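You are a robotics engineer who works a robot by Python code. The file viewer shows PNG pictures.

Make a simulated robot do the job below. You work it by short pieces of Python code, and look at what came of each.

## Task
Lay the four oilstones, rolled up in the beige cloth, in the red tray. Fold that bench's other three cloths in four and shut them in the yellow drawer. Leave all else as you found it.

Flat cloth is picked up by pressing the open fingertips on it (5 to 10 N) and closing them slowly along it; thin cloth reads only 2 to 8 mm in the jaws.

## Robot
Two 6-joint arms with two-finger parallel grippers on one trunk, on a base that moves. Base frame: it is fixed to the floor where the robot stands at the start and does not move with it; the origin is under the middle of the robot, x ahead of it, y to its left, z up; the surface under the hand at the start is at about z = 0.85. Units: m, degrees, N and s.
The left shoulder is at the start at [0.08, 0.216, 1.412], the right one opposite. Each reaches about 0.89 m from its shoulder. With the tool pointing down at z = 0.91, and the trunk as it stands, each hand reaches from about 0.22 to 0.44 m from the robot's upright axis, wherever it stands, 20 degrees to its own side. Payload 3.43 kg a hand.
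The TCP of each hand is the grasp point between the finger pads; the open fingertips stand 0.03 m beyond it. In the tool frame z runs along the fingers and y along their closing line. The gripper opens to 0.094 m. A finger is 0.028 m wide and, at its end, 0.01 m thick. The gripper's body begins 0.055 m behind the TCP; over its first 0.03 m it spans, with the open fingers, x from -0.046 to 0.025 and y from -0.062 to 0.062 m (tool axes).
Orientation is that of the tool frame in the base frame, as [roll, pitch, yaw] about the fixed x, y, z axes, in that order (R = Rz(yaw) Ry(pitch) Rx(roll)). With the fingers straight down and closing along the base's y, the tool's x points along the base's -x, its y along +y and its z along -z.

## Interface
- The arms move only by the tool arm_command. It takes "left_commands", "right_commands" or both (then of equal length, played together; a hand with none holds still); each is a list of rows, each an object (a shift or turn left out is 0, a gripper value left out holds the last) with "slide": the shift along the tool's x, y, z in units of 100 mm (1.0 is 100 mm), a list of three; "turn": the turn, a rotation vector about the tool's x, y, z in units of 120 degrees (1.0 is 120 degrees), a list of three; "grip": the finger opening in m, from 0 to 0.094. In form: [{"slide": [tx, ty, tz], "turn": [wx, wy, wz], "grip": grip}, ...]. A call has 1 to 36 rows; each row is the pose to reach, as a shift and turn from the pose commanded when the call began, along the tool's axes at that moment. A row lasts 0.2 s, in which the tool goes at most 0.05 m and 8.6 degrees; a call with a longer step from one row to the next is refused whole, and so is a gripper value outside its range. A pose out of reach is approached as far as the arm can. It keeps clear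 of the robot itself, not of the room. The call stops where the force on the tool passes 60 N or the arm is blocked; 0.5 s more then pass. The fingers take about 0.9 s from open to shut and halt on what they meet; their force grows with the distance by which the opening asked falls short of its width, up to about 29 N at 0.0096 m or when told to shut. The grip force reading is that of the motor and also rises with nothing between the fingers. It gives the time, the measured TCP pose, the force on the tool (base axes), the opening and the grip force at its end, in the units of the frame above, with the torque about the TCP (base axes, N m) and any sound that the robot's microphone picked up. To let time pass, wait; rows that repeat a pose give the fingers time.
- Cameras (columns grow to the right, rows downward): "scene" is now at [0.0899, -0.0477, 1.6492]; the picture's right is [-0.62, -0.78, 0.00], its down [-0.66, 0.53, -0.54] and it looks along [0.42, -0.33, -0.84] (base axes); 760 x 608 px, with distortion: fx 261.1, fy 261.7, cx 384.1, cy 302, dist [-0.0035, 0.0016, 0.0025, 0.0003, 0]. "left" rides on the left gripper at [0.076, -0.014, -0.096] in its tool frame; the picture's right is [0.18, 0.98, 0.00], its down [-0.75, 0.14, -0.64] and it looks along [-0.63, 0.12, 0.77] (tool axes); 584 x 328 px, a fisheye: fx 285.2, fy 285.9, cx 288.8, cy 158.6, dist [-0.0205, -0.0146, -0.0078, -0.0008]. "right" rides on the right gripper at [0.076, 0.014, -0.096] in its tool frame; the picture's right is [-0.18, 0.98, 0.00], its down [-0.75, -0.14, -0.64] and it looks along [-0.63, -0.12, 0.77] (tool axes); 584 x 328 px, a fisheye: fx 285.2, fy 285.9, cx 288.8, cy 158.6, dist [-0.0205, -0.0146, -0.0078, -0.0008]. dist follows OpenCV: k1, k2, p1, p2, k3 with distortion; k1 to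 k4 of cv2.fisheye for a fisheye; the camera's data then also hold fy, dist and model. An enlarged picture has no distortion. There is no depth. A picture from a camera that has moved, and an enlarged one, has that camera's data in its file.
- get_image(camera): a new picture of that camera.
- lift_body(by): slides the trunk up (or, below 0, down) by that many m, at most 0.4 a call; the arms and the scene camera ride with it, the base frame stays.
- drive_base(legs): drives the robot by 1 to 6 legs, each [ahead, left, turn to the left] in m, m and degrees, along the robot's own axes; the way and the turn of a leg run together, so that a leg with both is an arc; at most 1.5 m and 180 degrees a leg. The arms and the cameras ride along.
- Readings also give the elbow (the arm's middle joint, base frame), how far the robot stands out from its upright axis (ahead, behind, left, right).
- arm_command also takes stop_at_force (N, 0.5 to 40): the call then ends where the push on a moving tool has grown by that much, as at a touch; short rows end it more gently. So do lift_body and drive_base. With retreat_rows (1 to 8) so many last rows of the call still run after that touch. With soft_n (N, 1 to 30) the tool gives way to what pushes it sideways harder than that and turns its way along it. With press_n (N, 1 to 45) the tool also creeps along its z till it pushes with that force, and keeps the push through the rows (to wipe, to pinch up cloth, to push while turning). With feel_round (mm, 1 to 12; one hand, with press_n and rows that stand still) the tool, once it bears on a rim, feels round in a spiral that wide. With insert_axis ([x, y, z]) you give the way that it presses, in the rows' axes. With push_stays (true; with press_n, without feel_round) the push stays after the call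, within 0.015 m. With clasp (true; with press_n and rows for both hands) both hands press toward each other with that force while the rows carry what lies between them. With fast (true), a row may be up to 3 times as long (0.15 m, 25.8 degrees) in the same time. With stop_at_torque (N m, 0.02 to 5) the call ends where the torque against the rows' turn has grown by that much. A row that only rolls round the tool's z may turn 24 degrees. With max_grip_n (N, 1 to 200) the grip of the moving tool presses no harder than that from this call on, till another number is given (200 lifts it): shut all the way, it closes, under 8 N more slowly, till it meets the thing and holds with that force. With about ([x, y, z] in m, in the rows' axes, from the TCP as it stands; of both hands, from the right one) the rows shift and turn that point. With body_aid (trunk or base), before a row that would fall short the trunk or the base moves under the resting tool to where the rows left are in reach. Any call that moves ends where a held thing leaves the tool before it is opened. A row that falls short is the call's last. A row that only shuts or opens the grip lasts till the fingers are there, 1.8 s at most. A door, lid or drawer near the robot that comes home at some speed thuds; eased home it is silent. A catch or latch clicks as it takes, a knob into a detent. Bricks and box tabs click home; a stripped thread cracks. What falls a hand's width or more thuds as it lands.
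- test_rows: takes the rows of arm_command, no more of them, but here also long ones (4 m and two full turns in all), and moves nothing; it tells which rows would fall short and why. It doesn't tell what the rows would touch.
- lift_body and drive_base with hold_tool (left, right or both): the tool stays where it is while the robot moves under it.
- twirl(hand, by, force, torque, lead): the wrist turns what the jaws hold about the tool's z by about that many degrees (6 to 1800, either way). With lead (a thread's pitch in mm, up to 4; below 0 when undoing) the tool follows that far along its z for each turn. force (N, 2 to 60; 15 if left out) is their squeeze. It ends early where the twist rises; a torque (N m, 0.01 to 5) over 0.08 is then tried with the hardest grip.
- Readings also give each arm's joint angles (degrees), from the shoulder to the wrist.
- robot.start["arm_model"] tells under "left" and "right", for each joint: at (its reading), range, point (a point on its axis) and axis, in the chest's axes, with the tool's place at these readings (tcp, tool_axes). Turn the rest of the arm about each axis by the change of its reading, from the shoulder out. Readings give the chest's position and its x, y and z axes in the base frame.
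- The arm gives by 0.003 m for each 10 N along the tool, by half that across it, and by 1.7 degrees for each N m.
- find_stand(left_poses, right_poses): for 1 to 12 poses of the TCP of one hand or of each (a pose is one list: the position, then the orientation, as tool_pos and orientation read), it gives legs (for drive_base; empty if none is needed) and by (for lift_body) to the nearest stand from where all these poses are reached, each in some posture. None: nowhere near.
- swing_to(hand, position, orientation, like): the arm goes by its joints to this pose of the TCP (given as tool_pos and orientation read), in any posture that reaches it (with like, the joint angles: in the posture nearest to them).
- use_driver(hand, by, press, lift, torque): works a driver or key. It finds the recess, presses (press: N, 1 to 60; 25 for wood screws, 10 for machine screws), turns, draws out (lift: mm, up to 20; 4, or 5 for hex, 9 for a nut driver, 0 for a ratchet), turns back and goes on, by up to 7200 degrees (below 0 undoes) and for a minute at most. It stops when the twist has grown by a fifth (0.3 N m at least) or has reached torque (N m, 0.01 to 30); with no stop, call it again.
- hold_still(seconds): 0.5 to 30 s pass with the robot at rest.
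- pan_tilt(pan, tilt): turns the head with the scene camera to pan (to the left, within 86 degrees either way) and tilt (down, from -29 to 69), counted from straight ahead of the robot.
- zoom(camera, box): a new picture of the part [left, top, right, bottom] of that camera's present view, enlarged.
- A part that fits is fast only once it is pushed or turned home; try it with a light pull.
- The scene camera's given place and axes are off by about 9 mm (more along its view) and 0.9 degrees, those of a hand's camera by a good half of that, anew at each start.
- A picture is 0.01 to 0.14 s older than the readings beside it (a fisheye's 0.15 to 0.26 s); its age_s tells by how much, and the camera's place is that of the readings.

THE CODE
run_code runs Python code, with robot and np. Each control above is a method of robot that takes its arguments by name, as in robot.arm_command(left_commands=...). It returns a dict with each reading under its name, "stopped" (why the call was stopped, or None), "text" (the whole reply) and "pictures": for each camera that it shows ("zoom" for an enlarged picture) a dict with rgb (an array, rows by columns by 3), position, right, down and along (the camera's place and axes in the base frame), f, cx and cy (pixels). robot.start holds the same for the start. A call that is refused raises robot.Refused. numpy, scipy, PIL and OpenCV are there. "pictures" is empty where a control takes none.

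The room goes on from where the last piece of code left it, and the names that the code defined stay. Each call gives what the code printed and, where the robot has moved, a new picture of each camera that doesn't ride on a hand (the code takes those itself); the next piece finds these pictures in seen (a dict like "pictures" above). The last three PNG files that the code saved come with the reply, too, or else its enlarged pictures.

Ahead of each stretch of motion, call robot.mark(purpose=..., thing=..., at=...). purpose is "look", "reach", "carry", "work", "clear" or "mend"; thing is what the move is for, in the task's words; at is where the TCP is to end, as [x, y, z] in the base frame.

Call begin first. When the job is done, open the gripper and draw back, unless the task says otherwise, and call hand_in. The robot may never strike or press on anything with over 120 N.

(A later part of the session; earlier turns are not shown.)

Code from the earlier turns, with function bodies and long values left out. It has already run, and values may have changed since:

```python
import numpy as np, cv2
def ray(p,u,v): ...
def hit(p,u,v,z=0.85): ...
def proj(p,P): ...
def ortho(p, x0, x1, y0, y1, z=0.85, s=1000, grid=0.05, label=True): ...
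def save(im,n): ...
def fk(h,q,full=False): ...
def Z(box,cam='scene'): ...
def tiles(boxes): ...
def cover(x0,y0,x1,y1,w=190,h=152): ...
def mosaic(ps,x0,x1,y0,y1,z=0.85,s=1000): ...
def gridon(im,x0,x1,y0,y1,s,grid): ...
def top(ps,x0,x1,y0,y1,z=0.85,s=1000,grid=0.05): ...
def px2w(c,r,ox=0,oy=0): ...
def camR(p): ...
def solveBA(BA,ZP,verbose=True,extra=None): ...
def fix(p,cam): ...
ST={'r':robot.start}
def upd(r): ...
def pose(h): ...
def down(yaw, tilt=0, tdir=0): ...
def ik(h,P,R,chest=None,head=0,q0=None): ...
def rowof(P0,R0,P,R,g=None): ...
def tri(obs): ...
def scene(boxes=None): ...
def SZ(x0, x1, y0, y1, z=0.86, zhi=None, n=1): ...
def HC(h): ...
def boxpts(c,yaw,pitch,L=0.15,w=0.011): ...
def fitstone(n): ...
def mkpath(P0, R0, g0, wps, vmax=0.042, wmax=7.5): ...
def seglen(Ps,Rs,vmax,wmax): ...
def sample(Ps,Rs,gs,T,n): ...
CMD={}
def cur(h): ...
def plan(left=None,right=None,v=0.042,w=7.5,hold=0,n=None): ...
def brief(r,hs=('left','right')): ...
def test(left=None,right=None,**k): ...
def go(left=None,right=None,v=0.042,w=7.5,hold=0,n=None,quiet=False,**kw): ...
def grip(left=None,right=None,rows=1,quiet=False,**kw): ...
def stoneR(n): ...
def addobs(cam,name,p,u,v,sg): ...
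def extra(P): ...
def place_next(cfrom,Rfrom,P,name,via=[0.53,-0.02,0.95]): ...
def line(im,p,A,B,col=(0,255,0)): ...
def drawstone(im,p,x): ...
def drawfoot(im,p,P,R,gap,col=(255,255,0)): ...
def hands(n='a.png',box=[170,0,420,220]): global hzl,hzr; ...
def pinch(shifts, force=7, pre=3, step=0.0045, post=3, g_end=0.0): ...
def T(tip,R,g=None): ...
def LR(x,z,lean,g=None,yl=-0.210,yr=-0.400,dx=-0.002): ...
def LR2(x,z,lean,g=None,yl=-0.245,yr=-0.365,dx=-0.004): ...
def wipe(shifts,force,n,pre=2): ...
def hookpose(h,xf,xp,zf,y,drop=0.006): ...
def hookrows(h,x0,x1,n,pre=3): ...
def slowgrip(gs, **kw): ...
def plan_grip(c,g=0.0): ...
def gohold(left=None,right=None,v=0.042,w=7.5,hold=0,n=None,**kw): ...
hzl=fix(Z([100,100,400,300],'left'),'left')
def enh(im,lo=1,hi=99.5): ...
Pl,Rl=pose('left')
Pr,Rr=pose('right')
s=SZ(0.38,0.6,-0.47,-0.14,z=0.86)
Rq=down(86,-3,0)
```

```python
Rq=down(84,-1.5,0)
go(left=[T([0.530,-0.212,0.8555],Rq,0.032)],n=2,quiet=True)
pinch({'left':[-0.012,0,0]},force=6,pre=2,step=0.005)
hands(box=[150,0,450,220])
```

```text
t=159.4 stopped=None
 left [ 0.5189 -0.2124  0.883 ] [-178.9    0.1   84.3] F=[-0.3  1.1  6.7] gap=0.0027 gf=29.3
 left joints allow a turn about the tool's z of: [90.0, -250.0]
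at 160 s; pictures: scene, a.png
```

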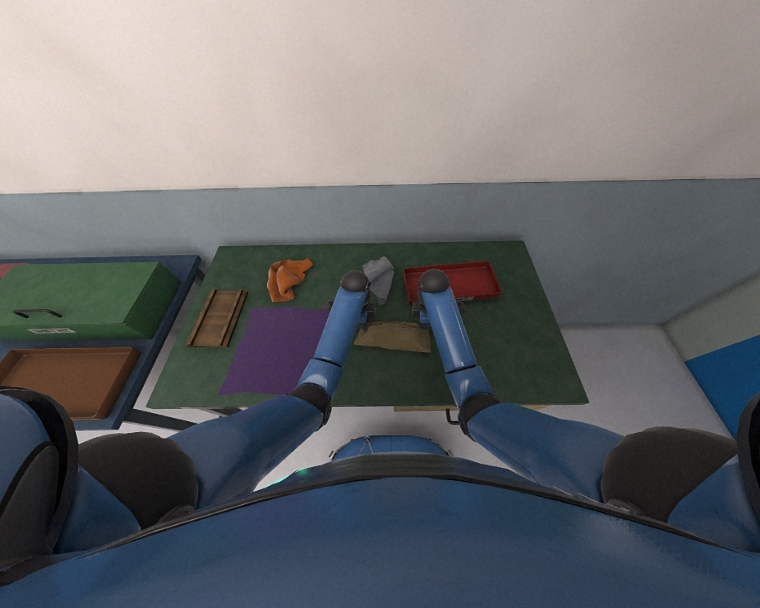

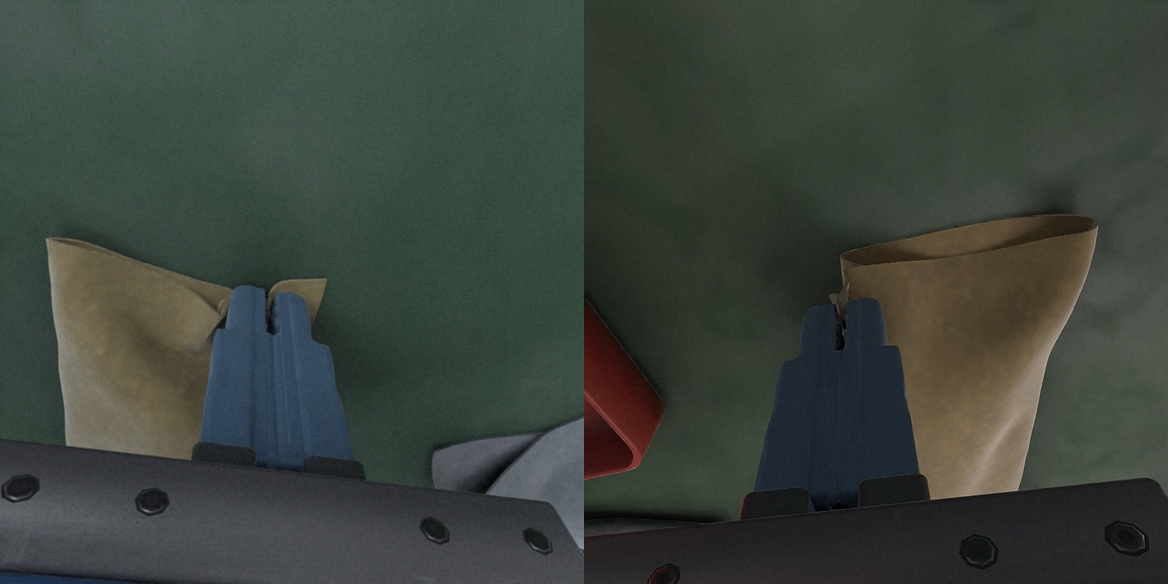

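```python
CMD.clear()
wl=[T([0.50,-0.211,0.895],down(86,4,0)),T([0.44,-0.207,0.925],down(86,10,0)),T([0.37,-0.202,0.90],down(86,14,0)),T([0.335,-0.198,0.862],down(86,18,0))]
wr=[T([0.485,-0.412,0.90],down(-93,4,0)),T([0.425,-0.408,0.925],down(-93,10,0)),T([0.355,-0.403,0.90],down(-93,14,0)),T([0.315,-0.400,0.862],down(-93,18,0))]
t=test(left=wl,right=wr,v=0.025)
if 'short' not in t['text']:
    gohold(left=wl,right=wr,v=0.025,hold=1)
    hands(box=[150,0,450,220])
    s=SZ(0.26,0.6,-0.47,-0.14); save(top(s,0.26,0.56,-0.47,-0.14,z=0.86,s=2500,grid=0.02),'b.png')
```

```text
12 rows: every row is in reach
t=162.6 stopped=None
 left [ 0.3247 -0.1976  0.8888] [162.3  -0.9  86.3] F=[-0.2  0.6  0.3] gap=0.0027 gf=29.2
 right [ 0.3059 -0.3999  0.8909] [-162.2    1.2  -92.9] F=[ 1.  -0.1 -0.3] gap=0.0023 gf=29.0
 left joints allow a turn about the tool's z of: [100.0, -230.0]
 right joints allow a turn about the tool's z of: [220.0, -120.0]
at 164 s; pictures: scene, a.png, b.png
```

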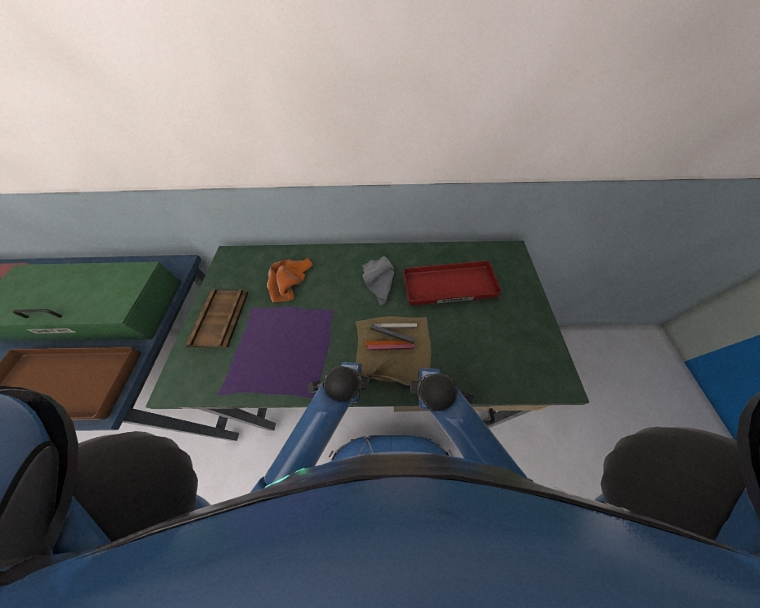

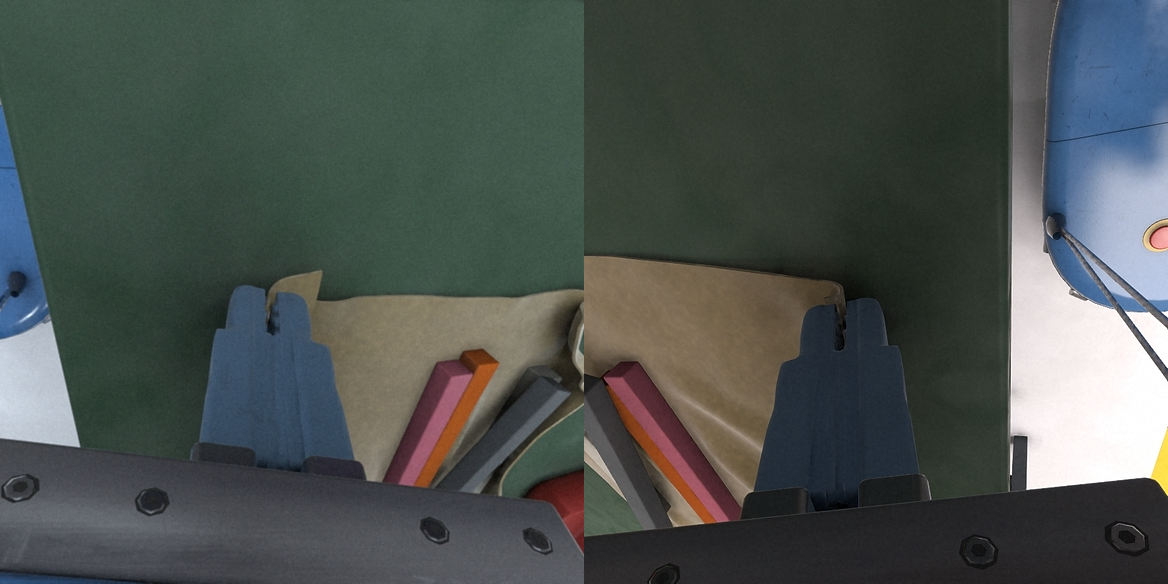

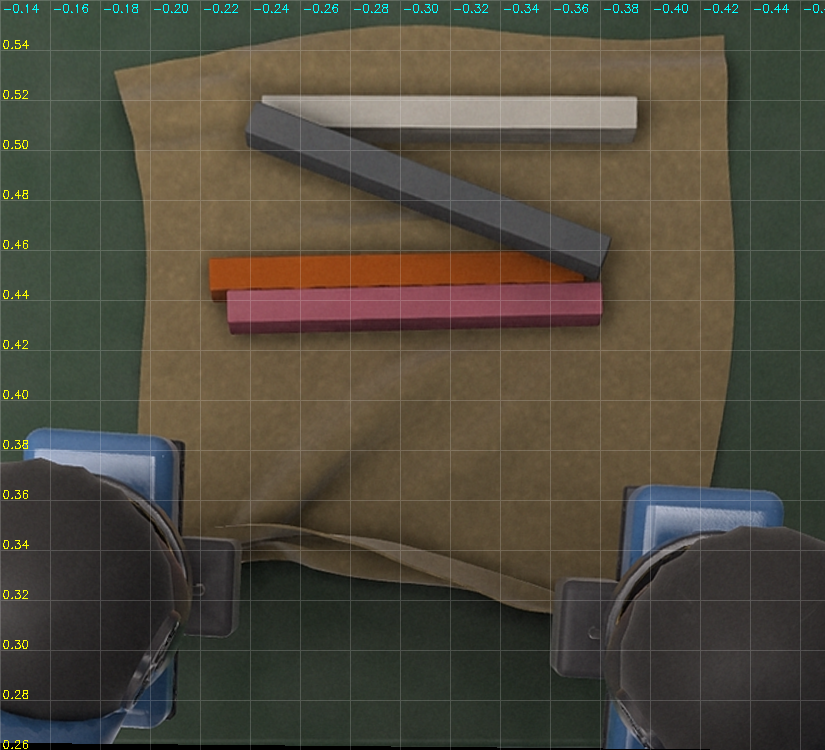

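```python
sg=SZ(0.41,0.55,-0.41,-0.21,z=0.865); save(sg['rgb'],'c.png')
Pl,Rl=cur('left'); Pr,Rr=cur('right')
grip(left=0.016,right=0.016,quiet=True)
Rg=down(90-21.7); cg=np.array([0.477,-0.310,0.8763])
robot.mark(purpose='mend',thing='grey oilstone',at=list(cg+[0,0,0.024]))
wl=[(Pl+[-0.016,0,0.004],Rl,0.02),(Pl+[-0.014,0,0.035],down(86,10,0),0.024),(cg+[0,0.003,0.055],Rg,0.034)]
wr=[(Pr+[-0.016,0,0.002],Rr,0.02),(Pr+[-0.014,0,0.033],down(-93,10,0),0.024),([0.42,-0.50,0.93],down(-91),0.032)]
go(left=wl,right=wr,v=0.03,hold=1)
hands(box=[130,0,450,220])
s=SZ(0.26,0.6,-0.47,-0.14); save(top(s,0.26,0.56,-0.47,-0.14,z=0.86,s=2500,grid=0.02),'b.png')
```

```text
t=168.6 stopped=None
 left [ 0.4758 -0.3058  0.9298] [-179.5    0.4   68.3] F=[-0.9  0.  -0.3] gap=0.0334 gf=0.0
 right [ 0.4201 -0.4999  0.9296] [180.    0.1 -91. ] F=[0.9 0.7 0.4] gap=0.0323 gf=0.1
 left joints allow a turn about the tool's z of: [90.0, -250.0]
 right joints allow a turn about the tool's z of: [250.0, -80.0]
at 169 s; pictures: scene, c.png, a.png, b.png
```

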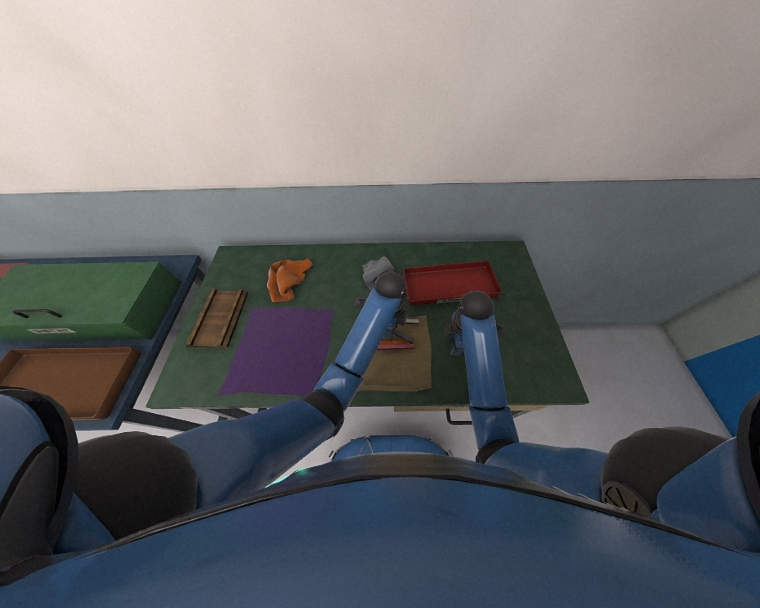

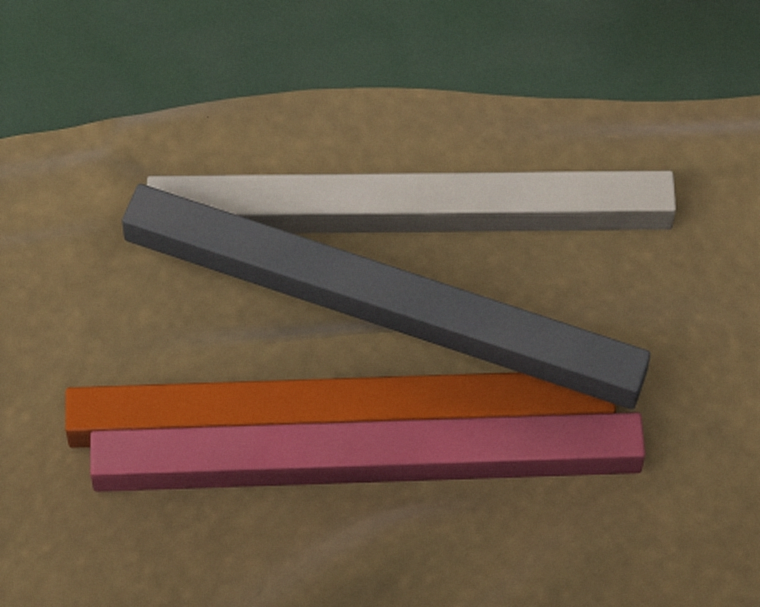

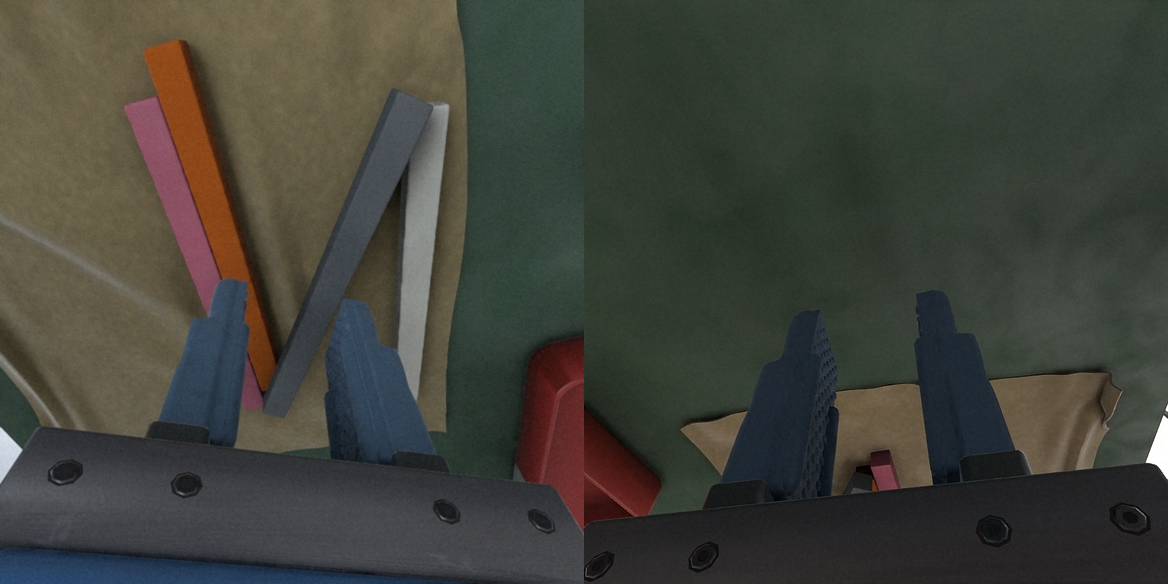

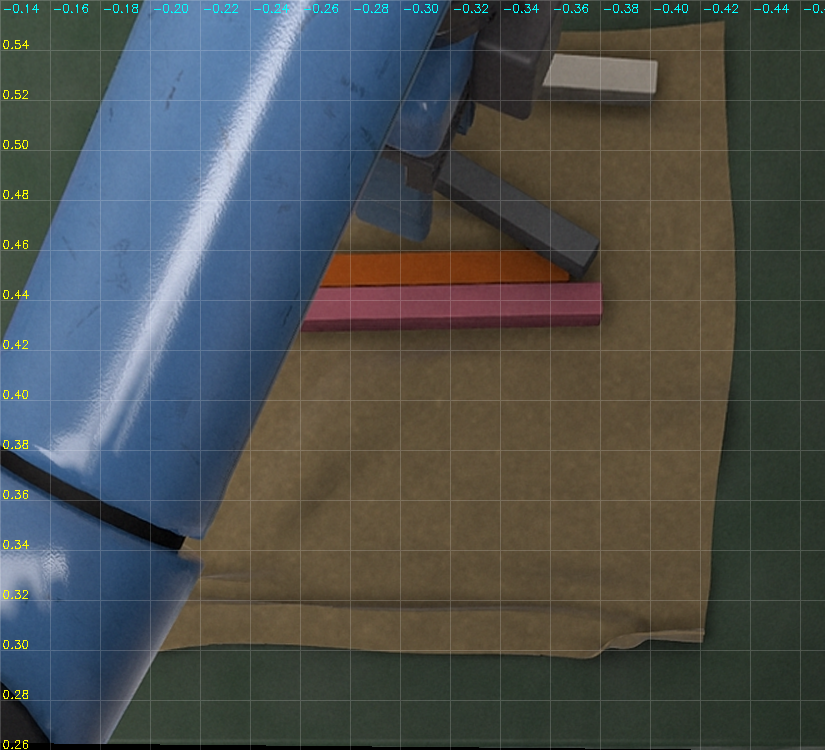

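```python
import time
t0=robot.get_image(camera='left'); time.sleep(1.0)
hzl=fix(Z([130,0,450,220],'left'),'left'); save(hzl['rgb'],'a.png')
t1=robot.get_image(camera='left'); print(t0['text'],t1['text'],t0.get('clock'),t1.get('clock'))
save(top(hzl,0.41,0.57,-0.43,-0.19,z=0.876,s=4000,grid=0.01),'b.png')
```

```text
taken taken None None
at 169 s; pictures: a.png, b.png
```

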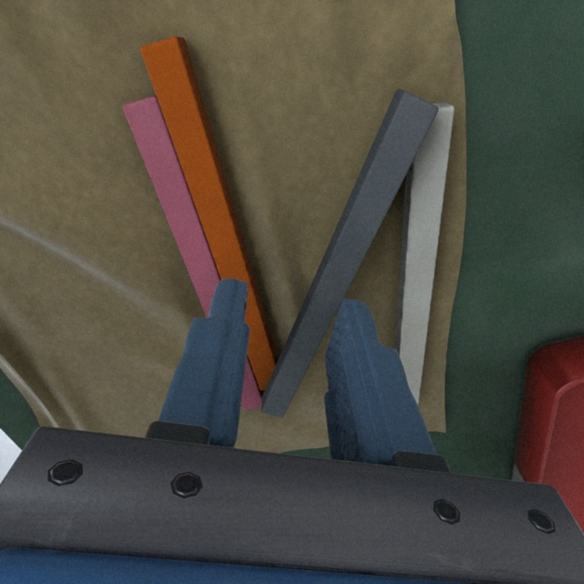

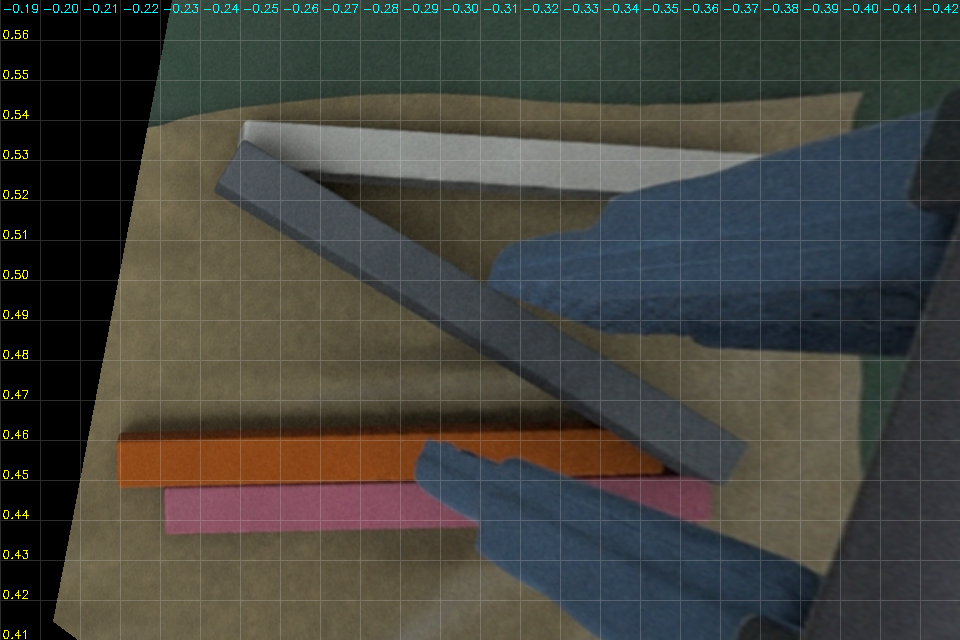

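```python
Rg=down(90-31.5); cg=np.array([0.4925,-0.311,0.8763])
go(left=[(cg+[0,0,0.036],Rg,0.034),(cg+[0,0,0.023],Rg,0.034)],v=0.02,quiet=True)
grip(left=0.0)
print('depth',cg[2]-(pose('left')[0][2]-0.03))
hzl=fix(Z([130,0,450,220],'left'),'left'); save(hzl['rgb'],'a.png')
if 0.009<ST['r']['left_finger_gap']<0.015:
    Rt_=down(91.3)
    go(left=[(cg+[-0.004,0,0.038],Rg),([0.4395,-0.304,0.912],Rt_)],v=0.02,hold=1)
    hzl=fix(Z([130,0,450,220],'left'),'left'); save(hzl['rgb'],'c.png')
    save(top(hzl,0.41,0.57,-0.43,-0.19,z=0.8636,s=4000,grid=0.01),'b.png')
```

```text
t=171.8 stopped=None
 left [ 0.4918 -0.3106  0.8968] [-179.8    0.3   58.2] F=[-0.3  1.5  0.9] gap=0.0122 gf=28.8
 left joints allow a turn about the tool's z of: [70.0, -260.0]
depth 0.009499999999999953
t=173.9 stopped=None
 left [ 0.4384 -0.3033  0.9099] [-179.8    0.3   91.3] F=[-0.3  2.8 -0.9] gap=0.0122 gf=29.4
 left joints allow a turn about the tool's z of: [110.0, -230.0]
at 174 s; pictures: scene, a.png, c.png, b.png
```

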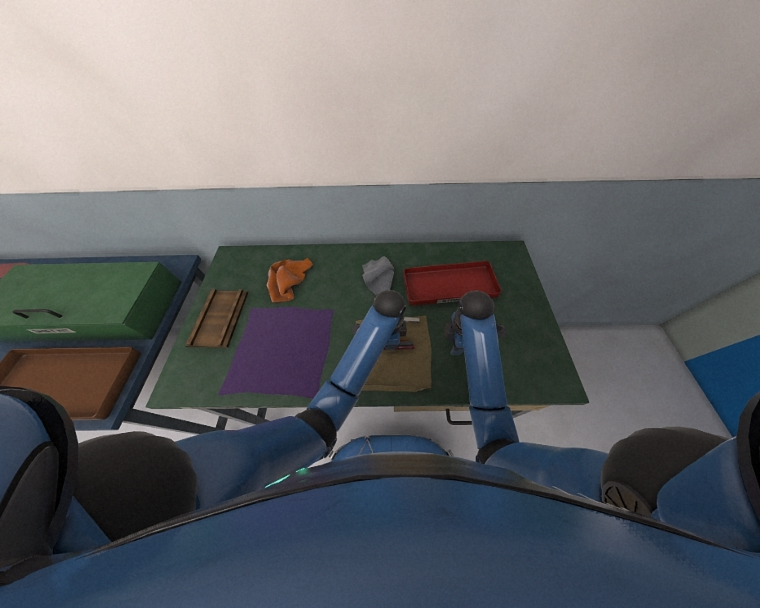

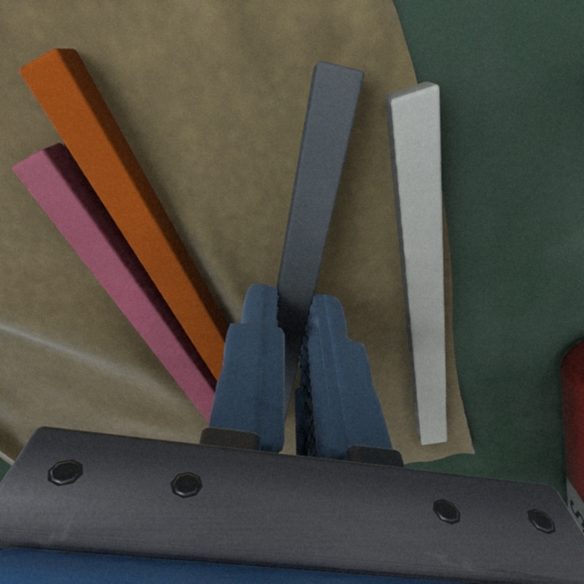

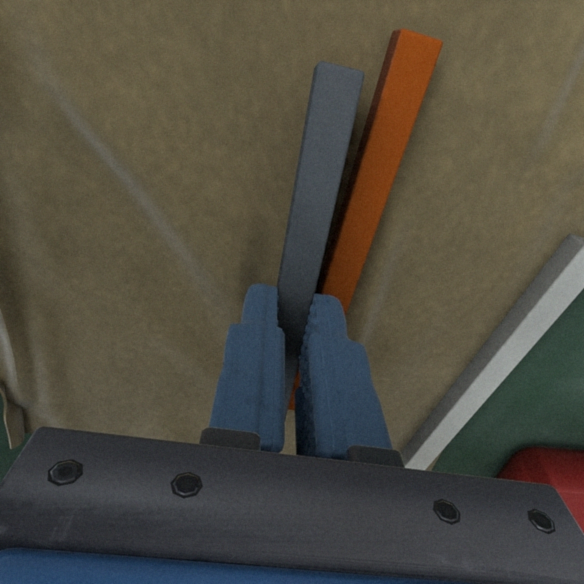

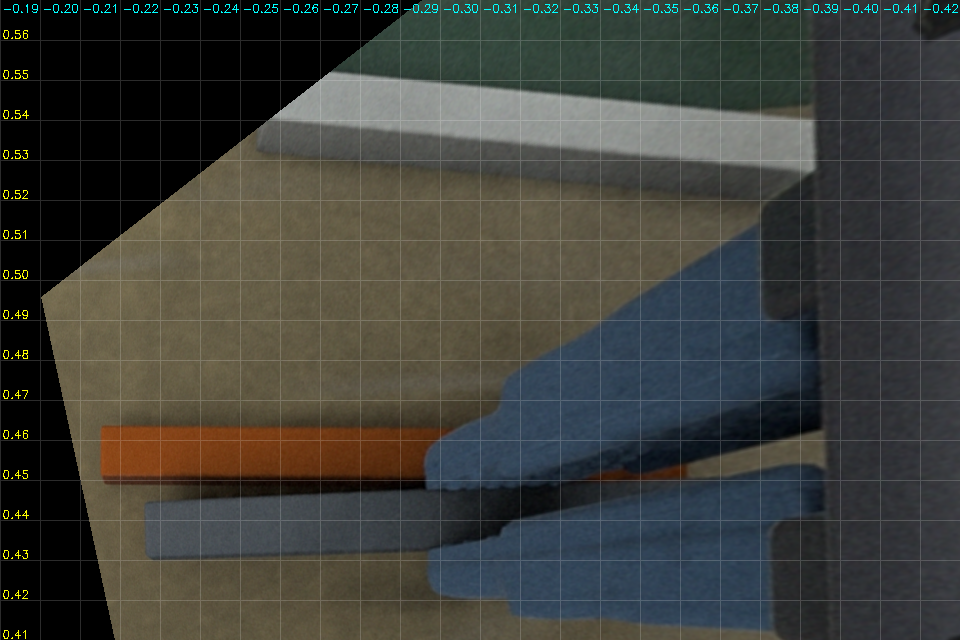

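```python
s=SZ(0.41,0.57,-0.43,-0.26,z=0.865); save(top(s,0.41,0.57,-0.43,-0.26,z=0.8636,s=4000,grid=0.01),'b.png')
hzr=fix(Z([150,100,450,300],'right'),'right'); save(hzr['rgb'],'a.png')
```

```text
at 174 s; pictures: b.png, a.png
```

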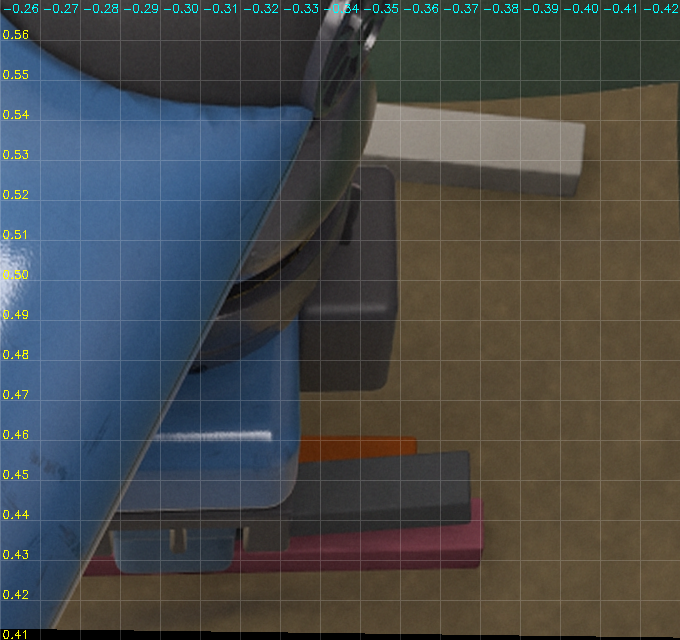

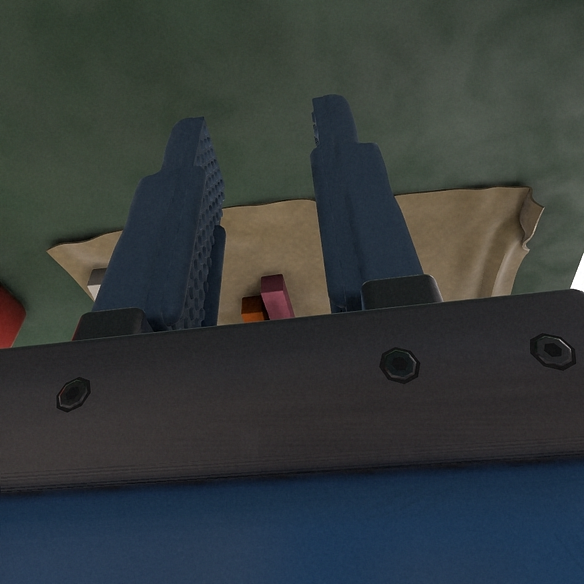

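```python
PRESSED={}
def cur(h):
    P,R=pose(h)
    if h in CMD and np.linalg.norm(CMD[h][0]-P)<0.0012 and np.degrees((CMD[h][1].inv()*R).magnitude())<0.6: return CMD[h]
    if h not in CMD and ST['r'][h+'_contact_force'][2]>4: P=P+np.array([0,0,-0.00035*ST['r'][h+'_contact_force'][2]])
    return P,R
go(left=[([0.4395,-0.304,0.8972],Rt_)],v=0.008,hold=1)
grip(left=0.024,quiet=True)
cw=np.array([0.5415,-0.329,0.8636]); Rw=down(84.5)
robot.mark(purpose='mend',thing='white oilstone',at=list(cw+[0,0,0.024]))
go(left=[([0.4405,-0.304,0.918],Rt_),(cw+[-0.01,0,0.05],Rw,0.036),(cw+[0,0,0.04],Rw,0.036)],v=0.03,hold=1)
hzl=fix(Z([130,0,450,220],'left'),'left'); save(hzl['rgb'],'a.png')
save(top(hzl,0.41,0.58,-0.43,-0.19,z=0.8636,s=4000,grid=0.01),'b.png')
s=SZ(0.41,0.57,-0.43,-0.19,z=0.865); save(s['rgb'],'c.png')
```

```text
t=174.7 stopped=None
 left [ 0.4395 -0.3048  0.901 ] [-179.8   -0.4   91.4] F=[-1.   3.   6.6] gap=0.0122 gf=29.2
 left joints allow a turn about the tool's z of: [110.0, -230.0]
t=177.7 stopped=None
 left [ 0.5415 -0.3289  0.8999] [-179.8    0.3   84.2] F=[-1.4  1.2  1.4] gap=0.0361 gf=0.1
 left joints allow a turn about the tool's z of: [100.0, -240.0]
at 178 s; pictures: scene, a.png, b.png, c.png
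```

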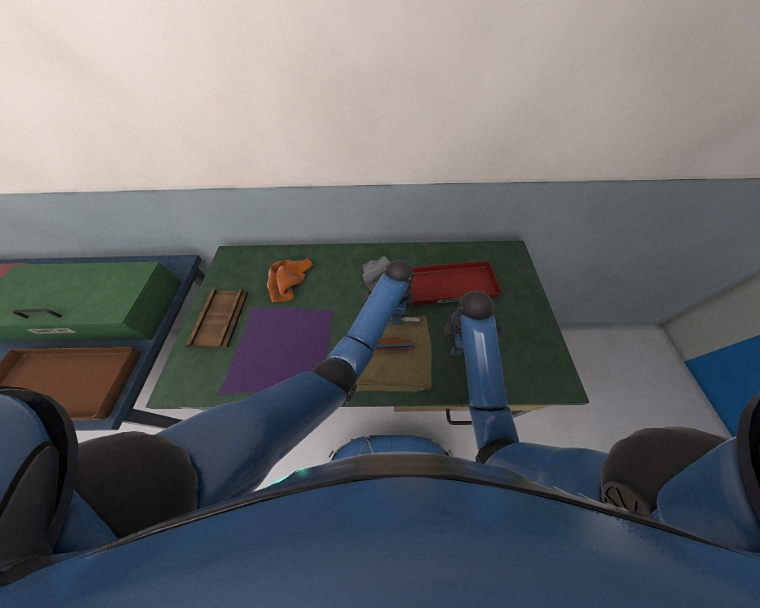

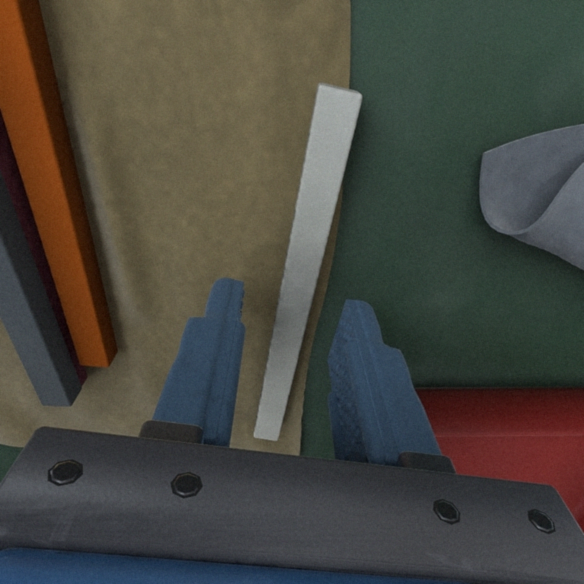

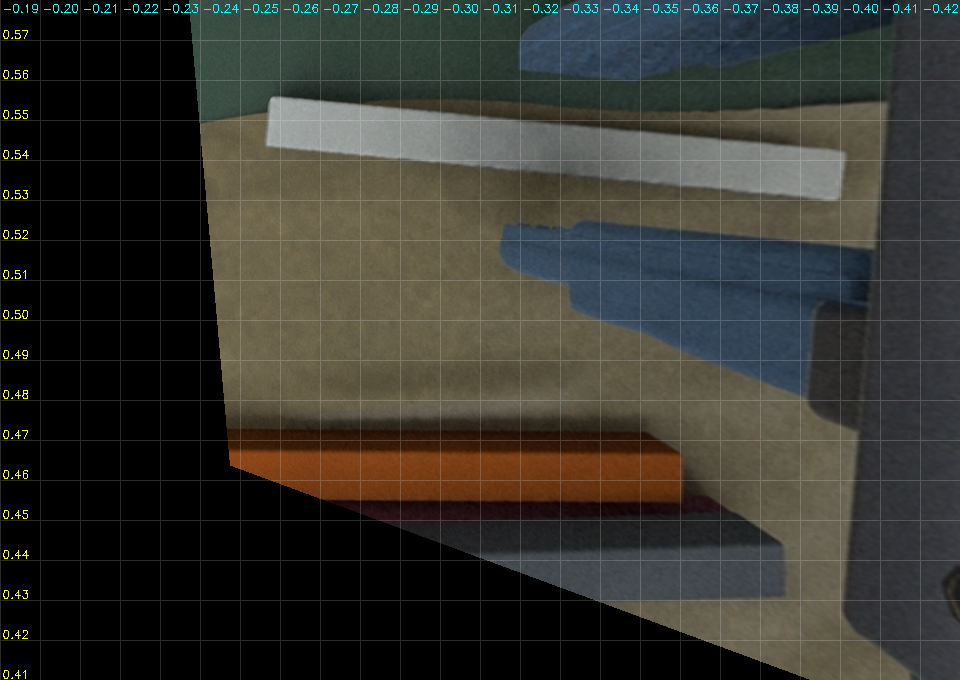

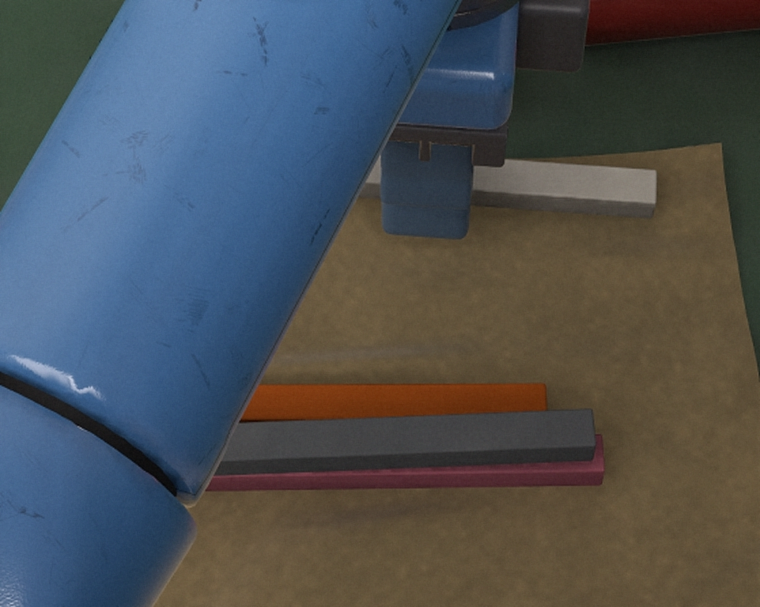

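```python
Rw=down(84.5); cw=np.array([0.5425,-0.3295,0.8636])
go(left=[(cw+[0,0,0.024],Rw)],v=0.012,quiet=True)
grip(left=0.0)
if 0.009<ST['r']['left_finger_gap']<0.015:
    robot.mark(purpose='carry',thing='white oilstone',at=[0.46,-0.303,0.903])
    go(left=[(cw+[-0.012,0.004,0.048],Rw),([0.462,-0.302,0.9125],down(90.3))],v=0.025,hold=1)
    hzl=fix(Z([130,0,450,220],'left'),'left'); save(hzl['rgb'],'a.png')
    save(top(hzl,0.41,0.50,-0.40,-0.19,z=0.861,s=4000,grid=0.01),'b.png')
    s=SZ(0.41,0.50,-0.42,-0.30,z=0.865); save(top(s,0.41,0.50,-0.42,-0.30,z=0.8636,s=5000,grid=0.01),'c.png')
```

```text
t=179.6 stopped=None
 left [ 0.5427 -0.329   0.8878] [179.6   0.2  84.8] F=[-1.5  2.3  0.2] gap=0.0122 gf=28.6
 left joints allow a turn about the tool's z of: [100.0, -240.0]
t=181.4 stopped=None
 left [ 0.4618 -0.3019  0.9123] [179.9   0.4  90.4] F=[-3.2  1.8 -1.3] gap=0.0122 gf=29.3
 left joints allow a turn about the tool's z of: [110.0, -230.0]
at 181 s; pictures: scene, a.png, b.png, c.png
```

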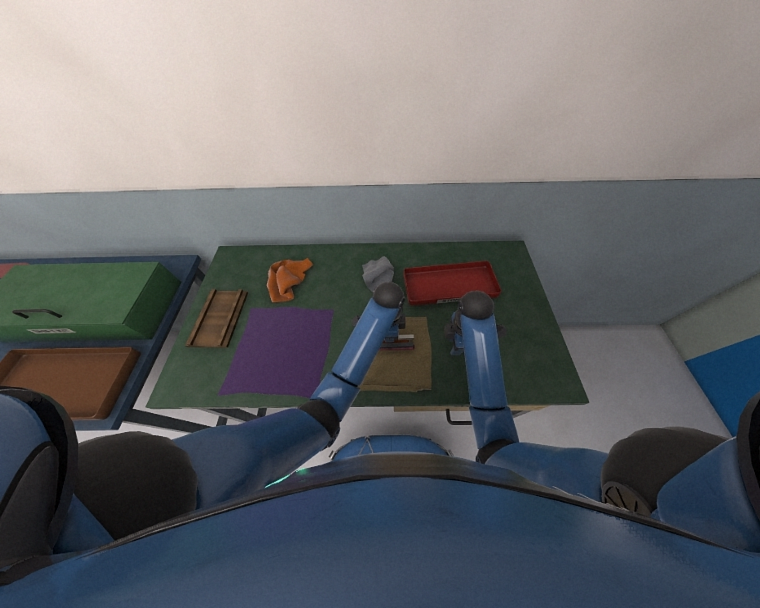

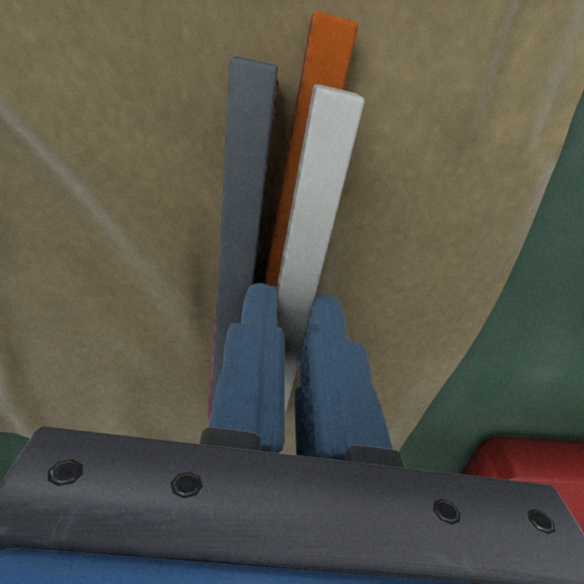

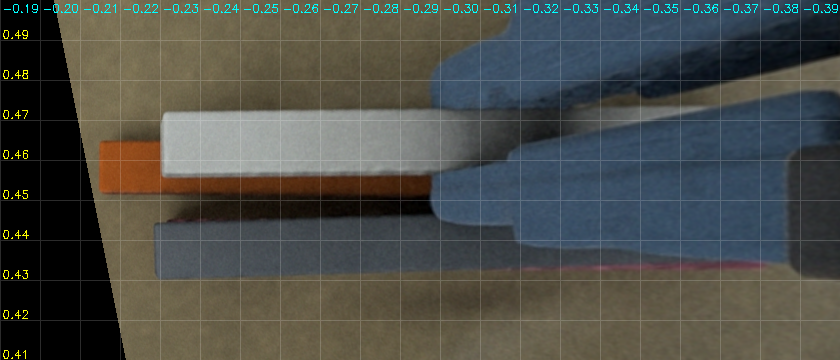

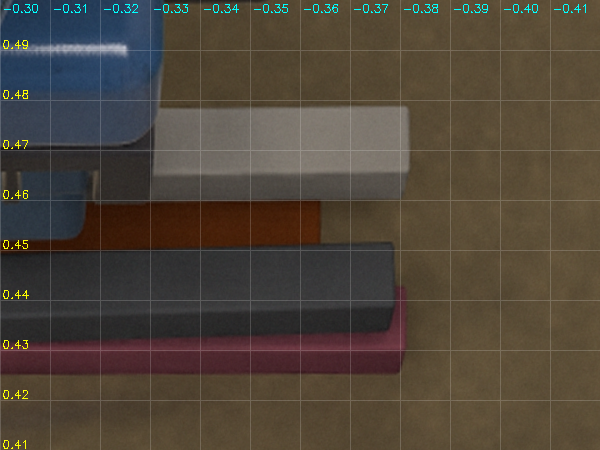

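```python
go(left=[([0.4568,-0.302,0.9078],down(90))],n=2,hold=2)
grip(left=0.024)
hzl=fix(Z([130,0,450,220],'left'),'left'); save(hzl['rgb'],'a.png')
s=SZ(0.41,0.50,-0.42,-0.30,z=0.865); save(s['rgb'],'c.png')
```

```text
t=182.2 stopped=None
 left [ 0.4567 -0.3018  0.9078] [179.9   0.4  89.9] F=[-2.1  0.7  0.6] gap=0.0122 gf=29.0
 left joints allow a turn about the tool's z of: [110.0, -230.0]
t=183.0 stopped=None
 left [ 0.4569 -0.3019  0.9078] [179.9   0.4  89.9] F=[-2.3  0.9  1.6] gap=0.0239 gf=0.0
 left joints allow a turn about the tool's z of: [110.0, -230.0]
at 183 s; pictures: scene, a.png, c.png
```

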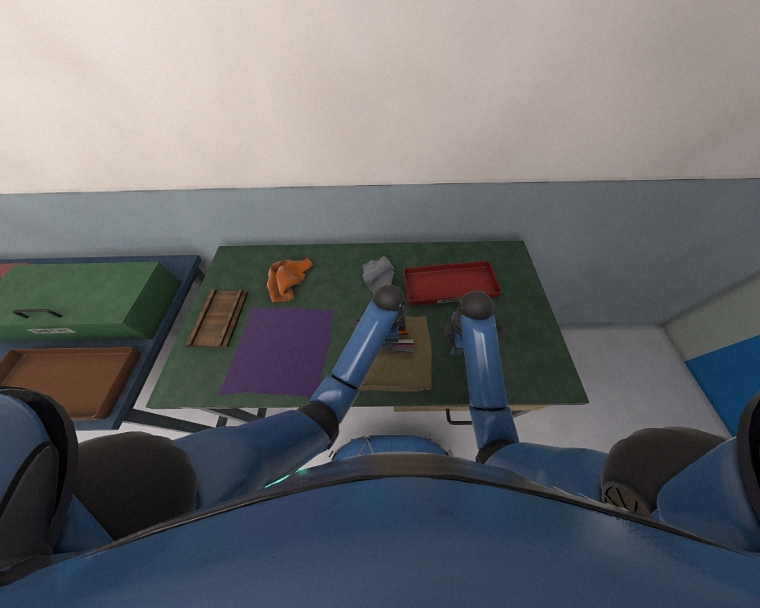

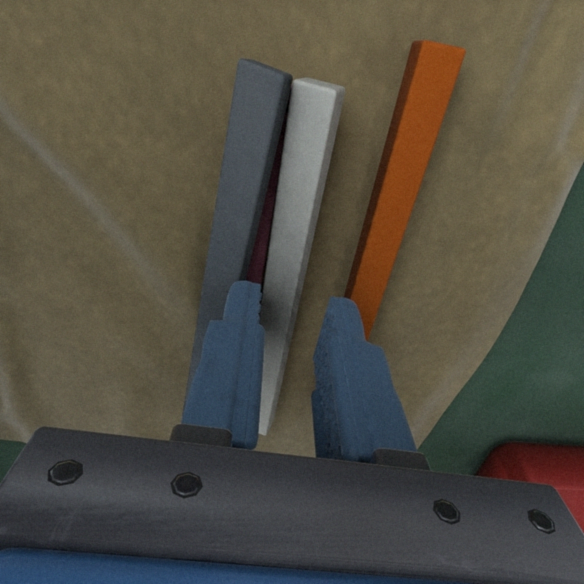

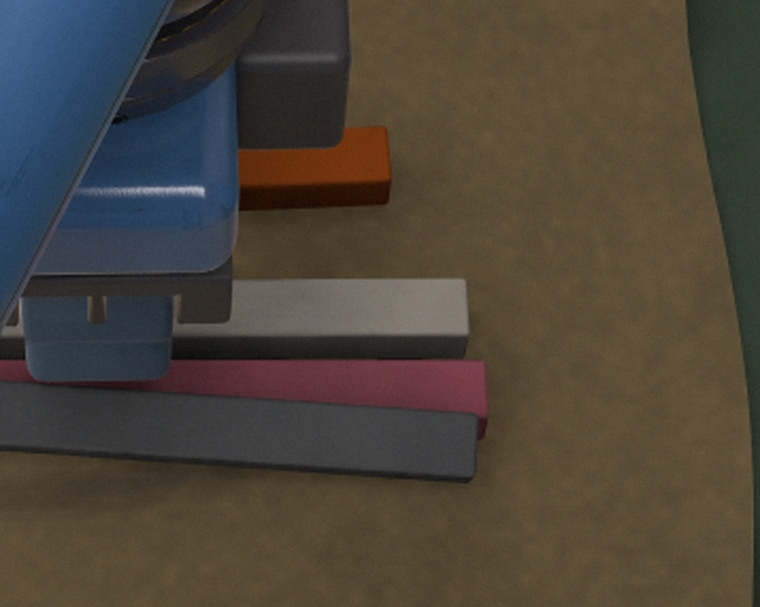

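```python
save(np.vstack([top(hzl,0.40,0.52,-0.40,-0.19,z=0.874,s=4000,grid=0.01),top(hzl,0.40,0.52,-0.40,-0.19,z=0.861,s=4000,grid=0.01)]),'b.png')
save(np.hstack([top(s,0.40,0.51,-0.42,-0.30,z=0.876,s=4000,grid=0.01),top(s,0.40,0.51,-0.42,-0.30,z=0.8636,s=4000,grid=0.01)]),'c.png')
```

```text
at 183 s; pictures: b.png, c.png
```

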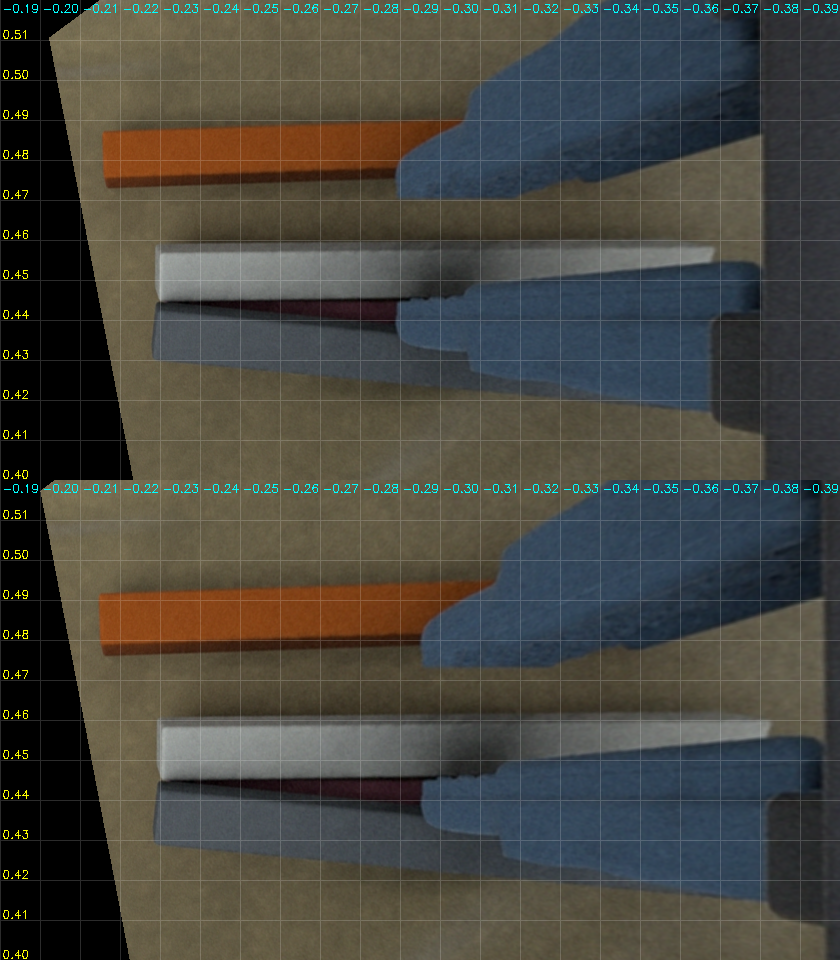

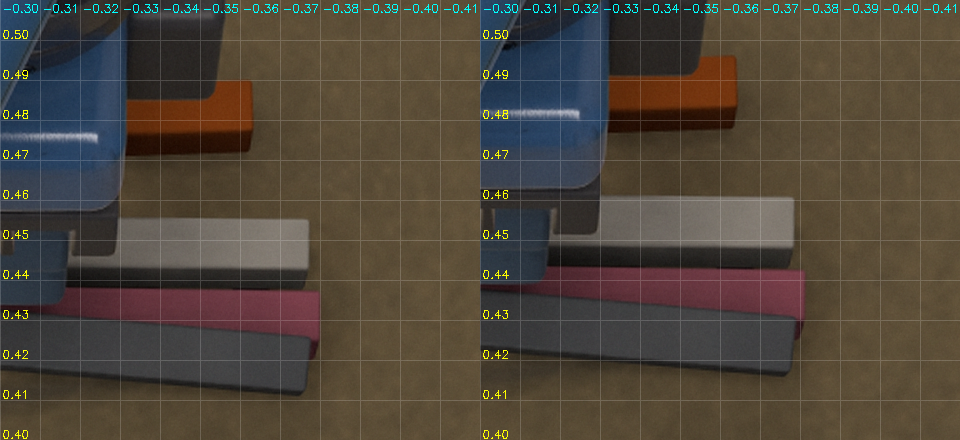

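```python
hA=fix(Z([200,0,330,110],'left'),'left'); save(enh(hA['rgb']),'a.png')
hB=fix(Z([270,170,350,230],'right'),'right'); save(enh(hB['rgb']),'b.png')
s=SZ(0.41,0.47,-0.40,-0.33,z=0.865); save(enh(s['rgb']),'c.png')
```

```text
at 183 s; pictures: a.png, b.png, c.png
```

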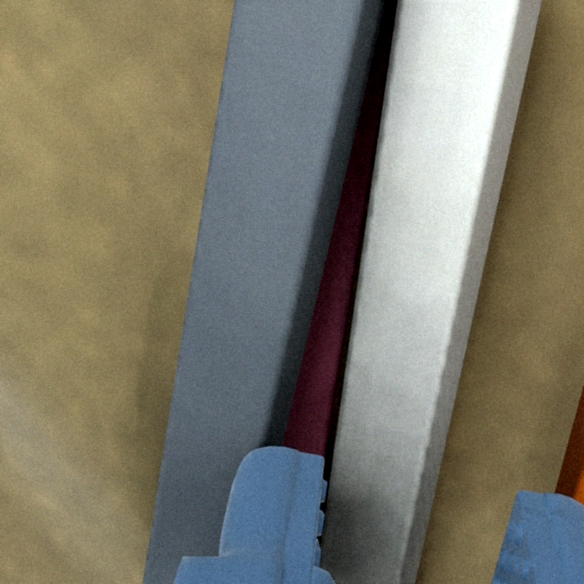

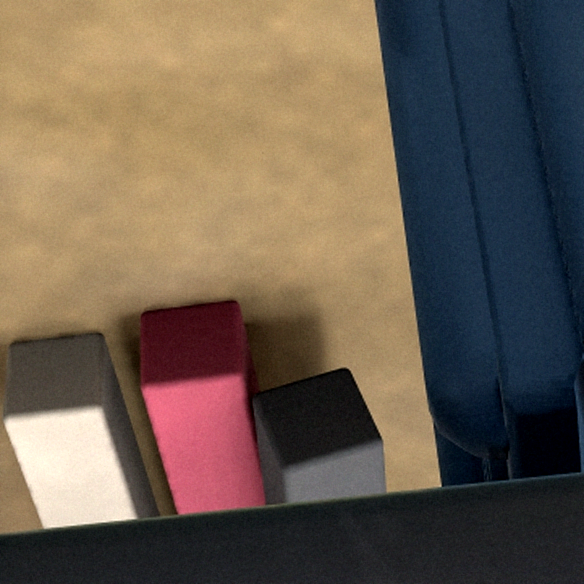

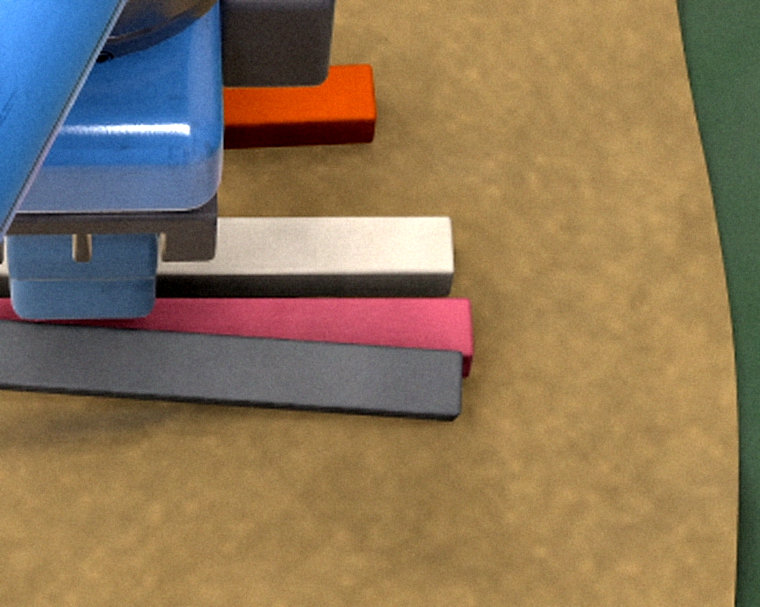

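```python
P0,R0=cur('left')
robot.mark(purpose='mend',thing='grey oilstone',at=[0.44,-0.302,0.915])
go(left=[(P0+[0.002,0,0],R0,0.012)],n=3,hold=2)
hA=fix(Z([130,0,450,220],'left'),'left'); save(hA['rgb'],'a.png')
hB=fix(Z([270,170,350,230],'right'),'right'); save(enh(hB['rgb']),'b.png')
```

```text
t=184.2 stopped=None
 left [ 0.4582 -0.302   0.9079] [179.6   0.3  89.9] F=[-1.4  2.1  1.1] gap=0.0122 gf=0.0
 left joints allow a turn about the tool's z of: [110.0, -230.0]
at 184 s; pictures: scene, a.png, b.png
```

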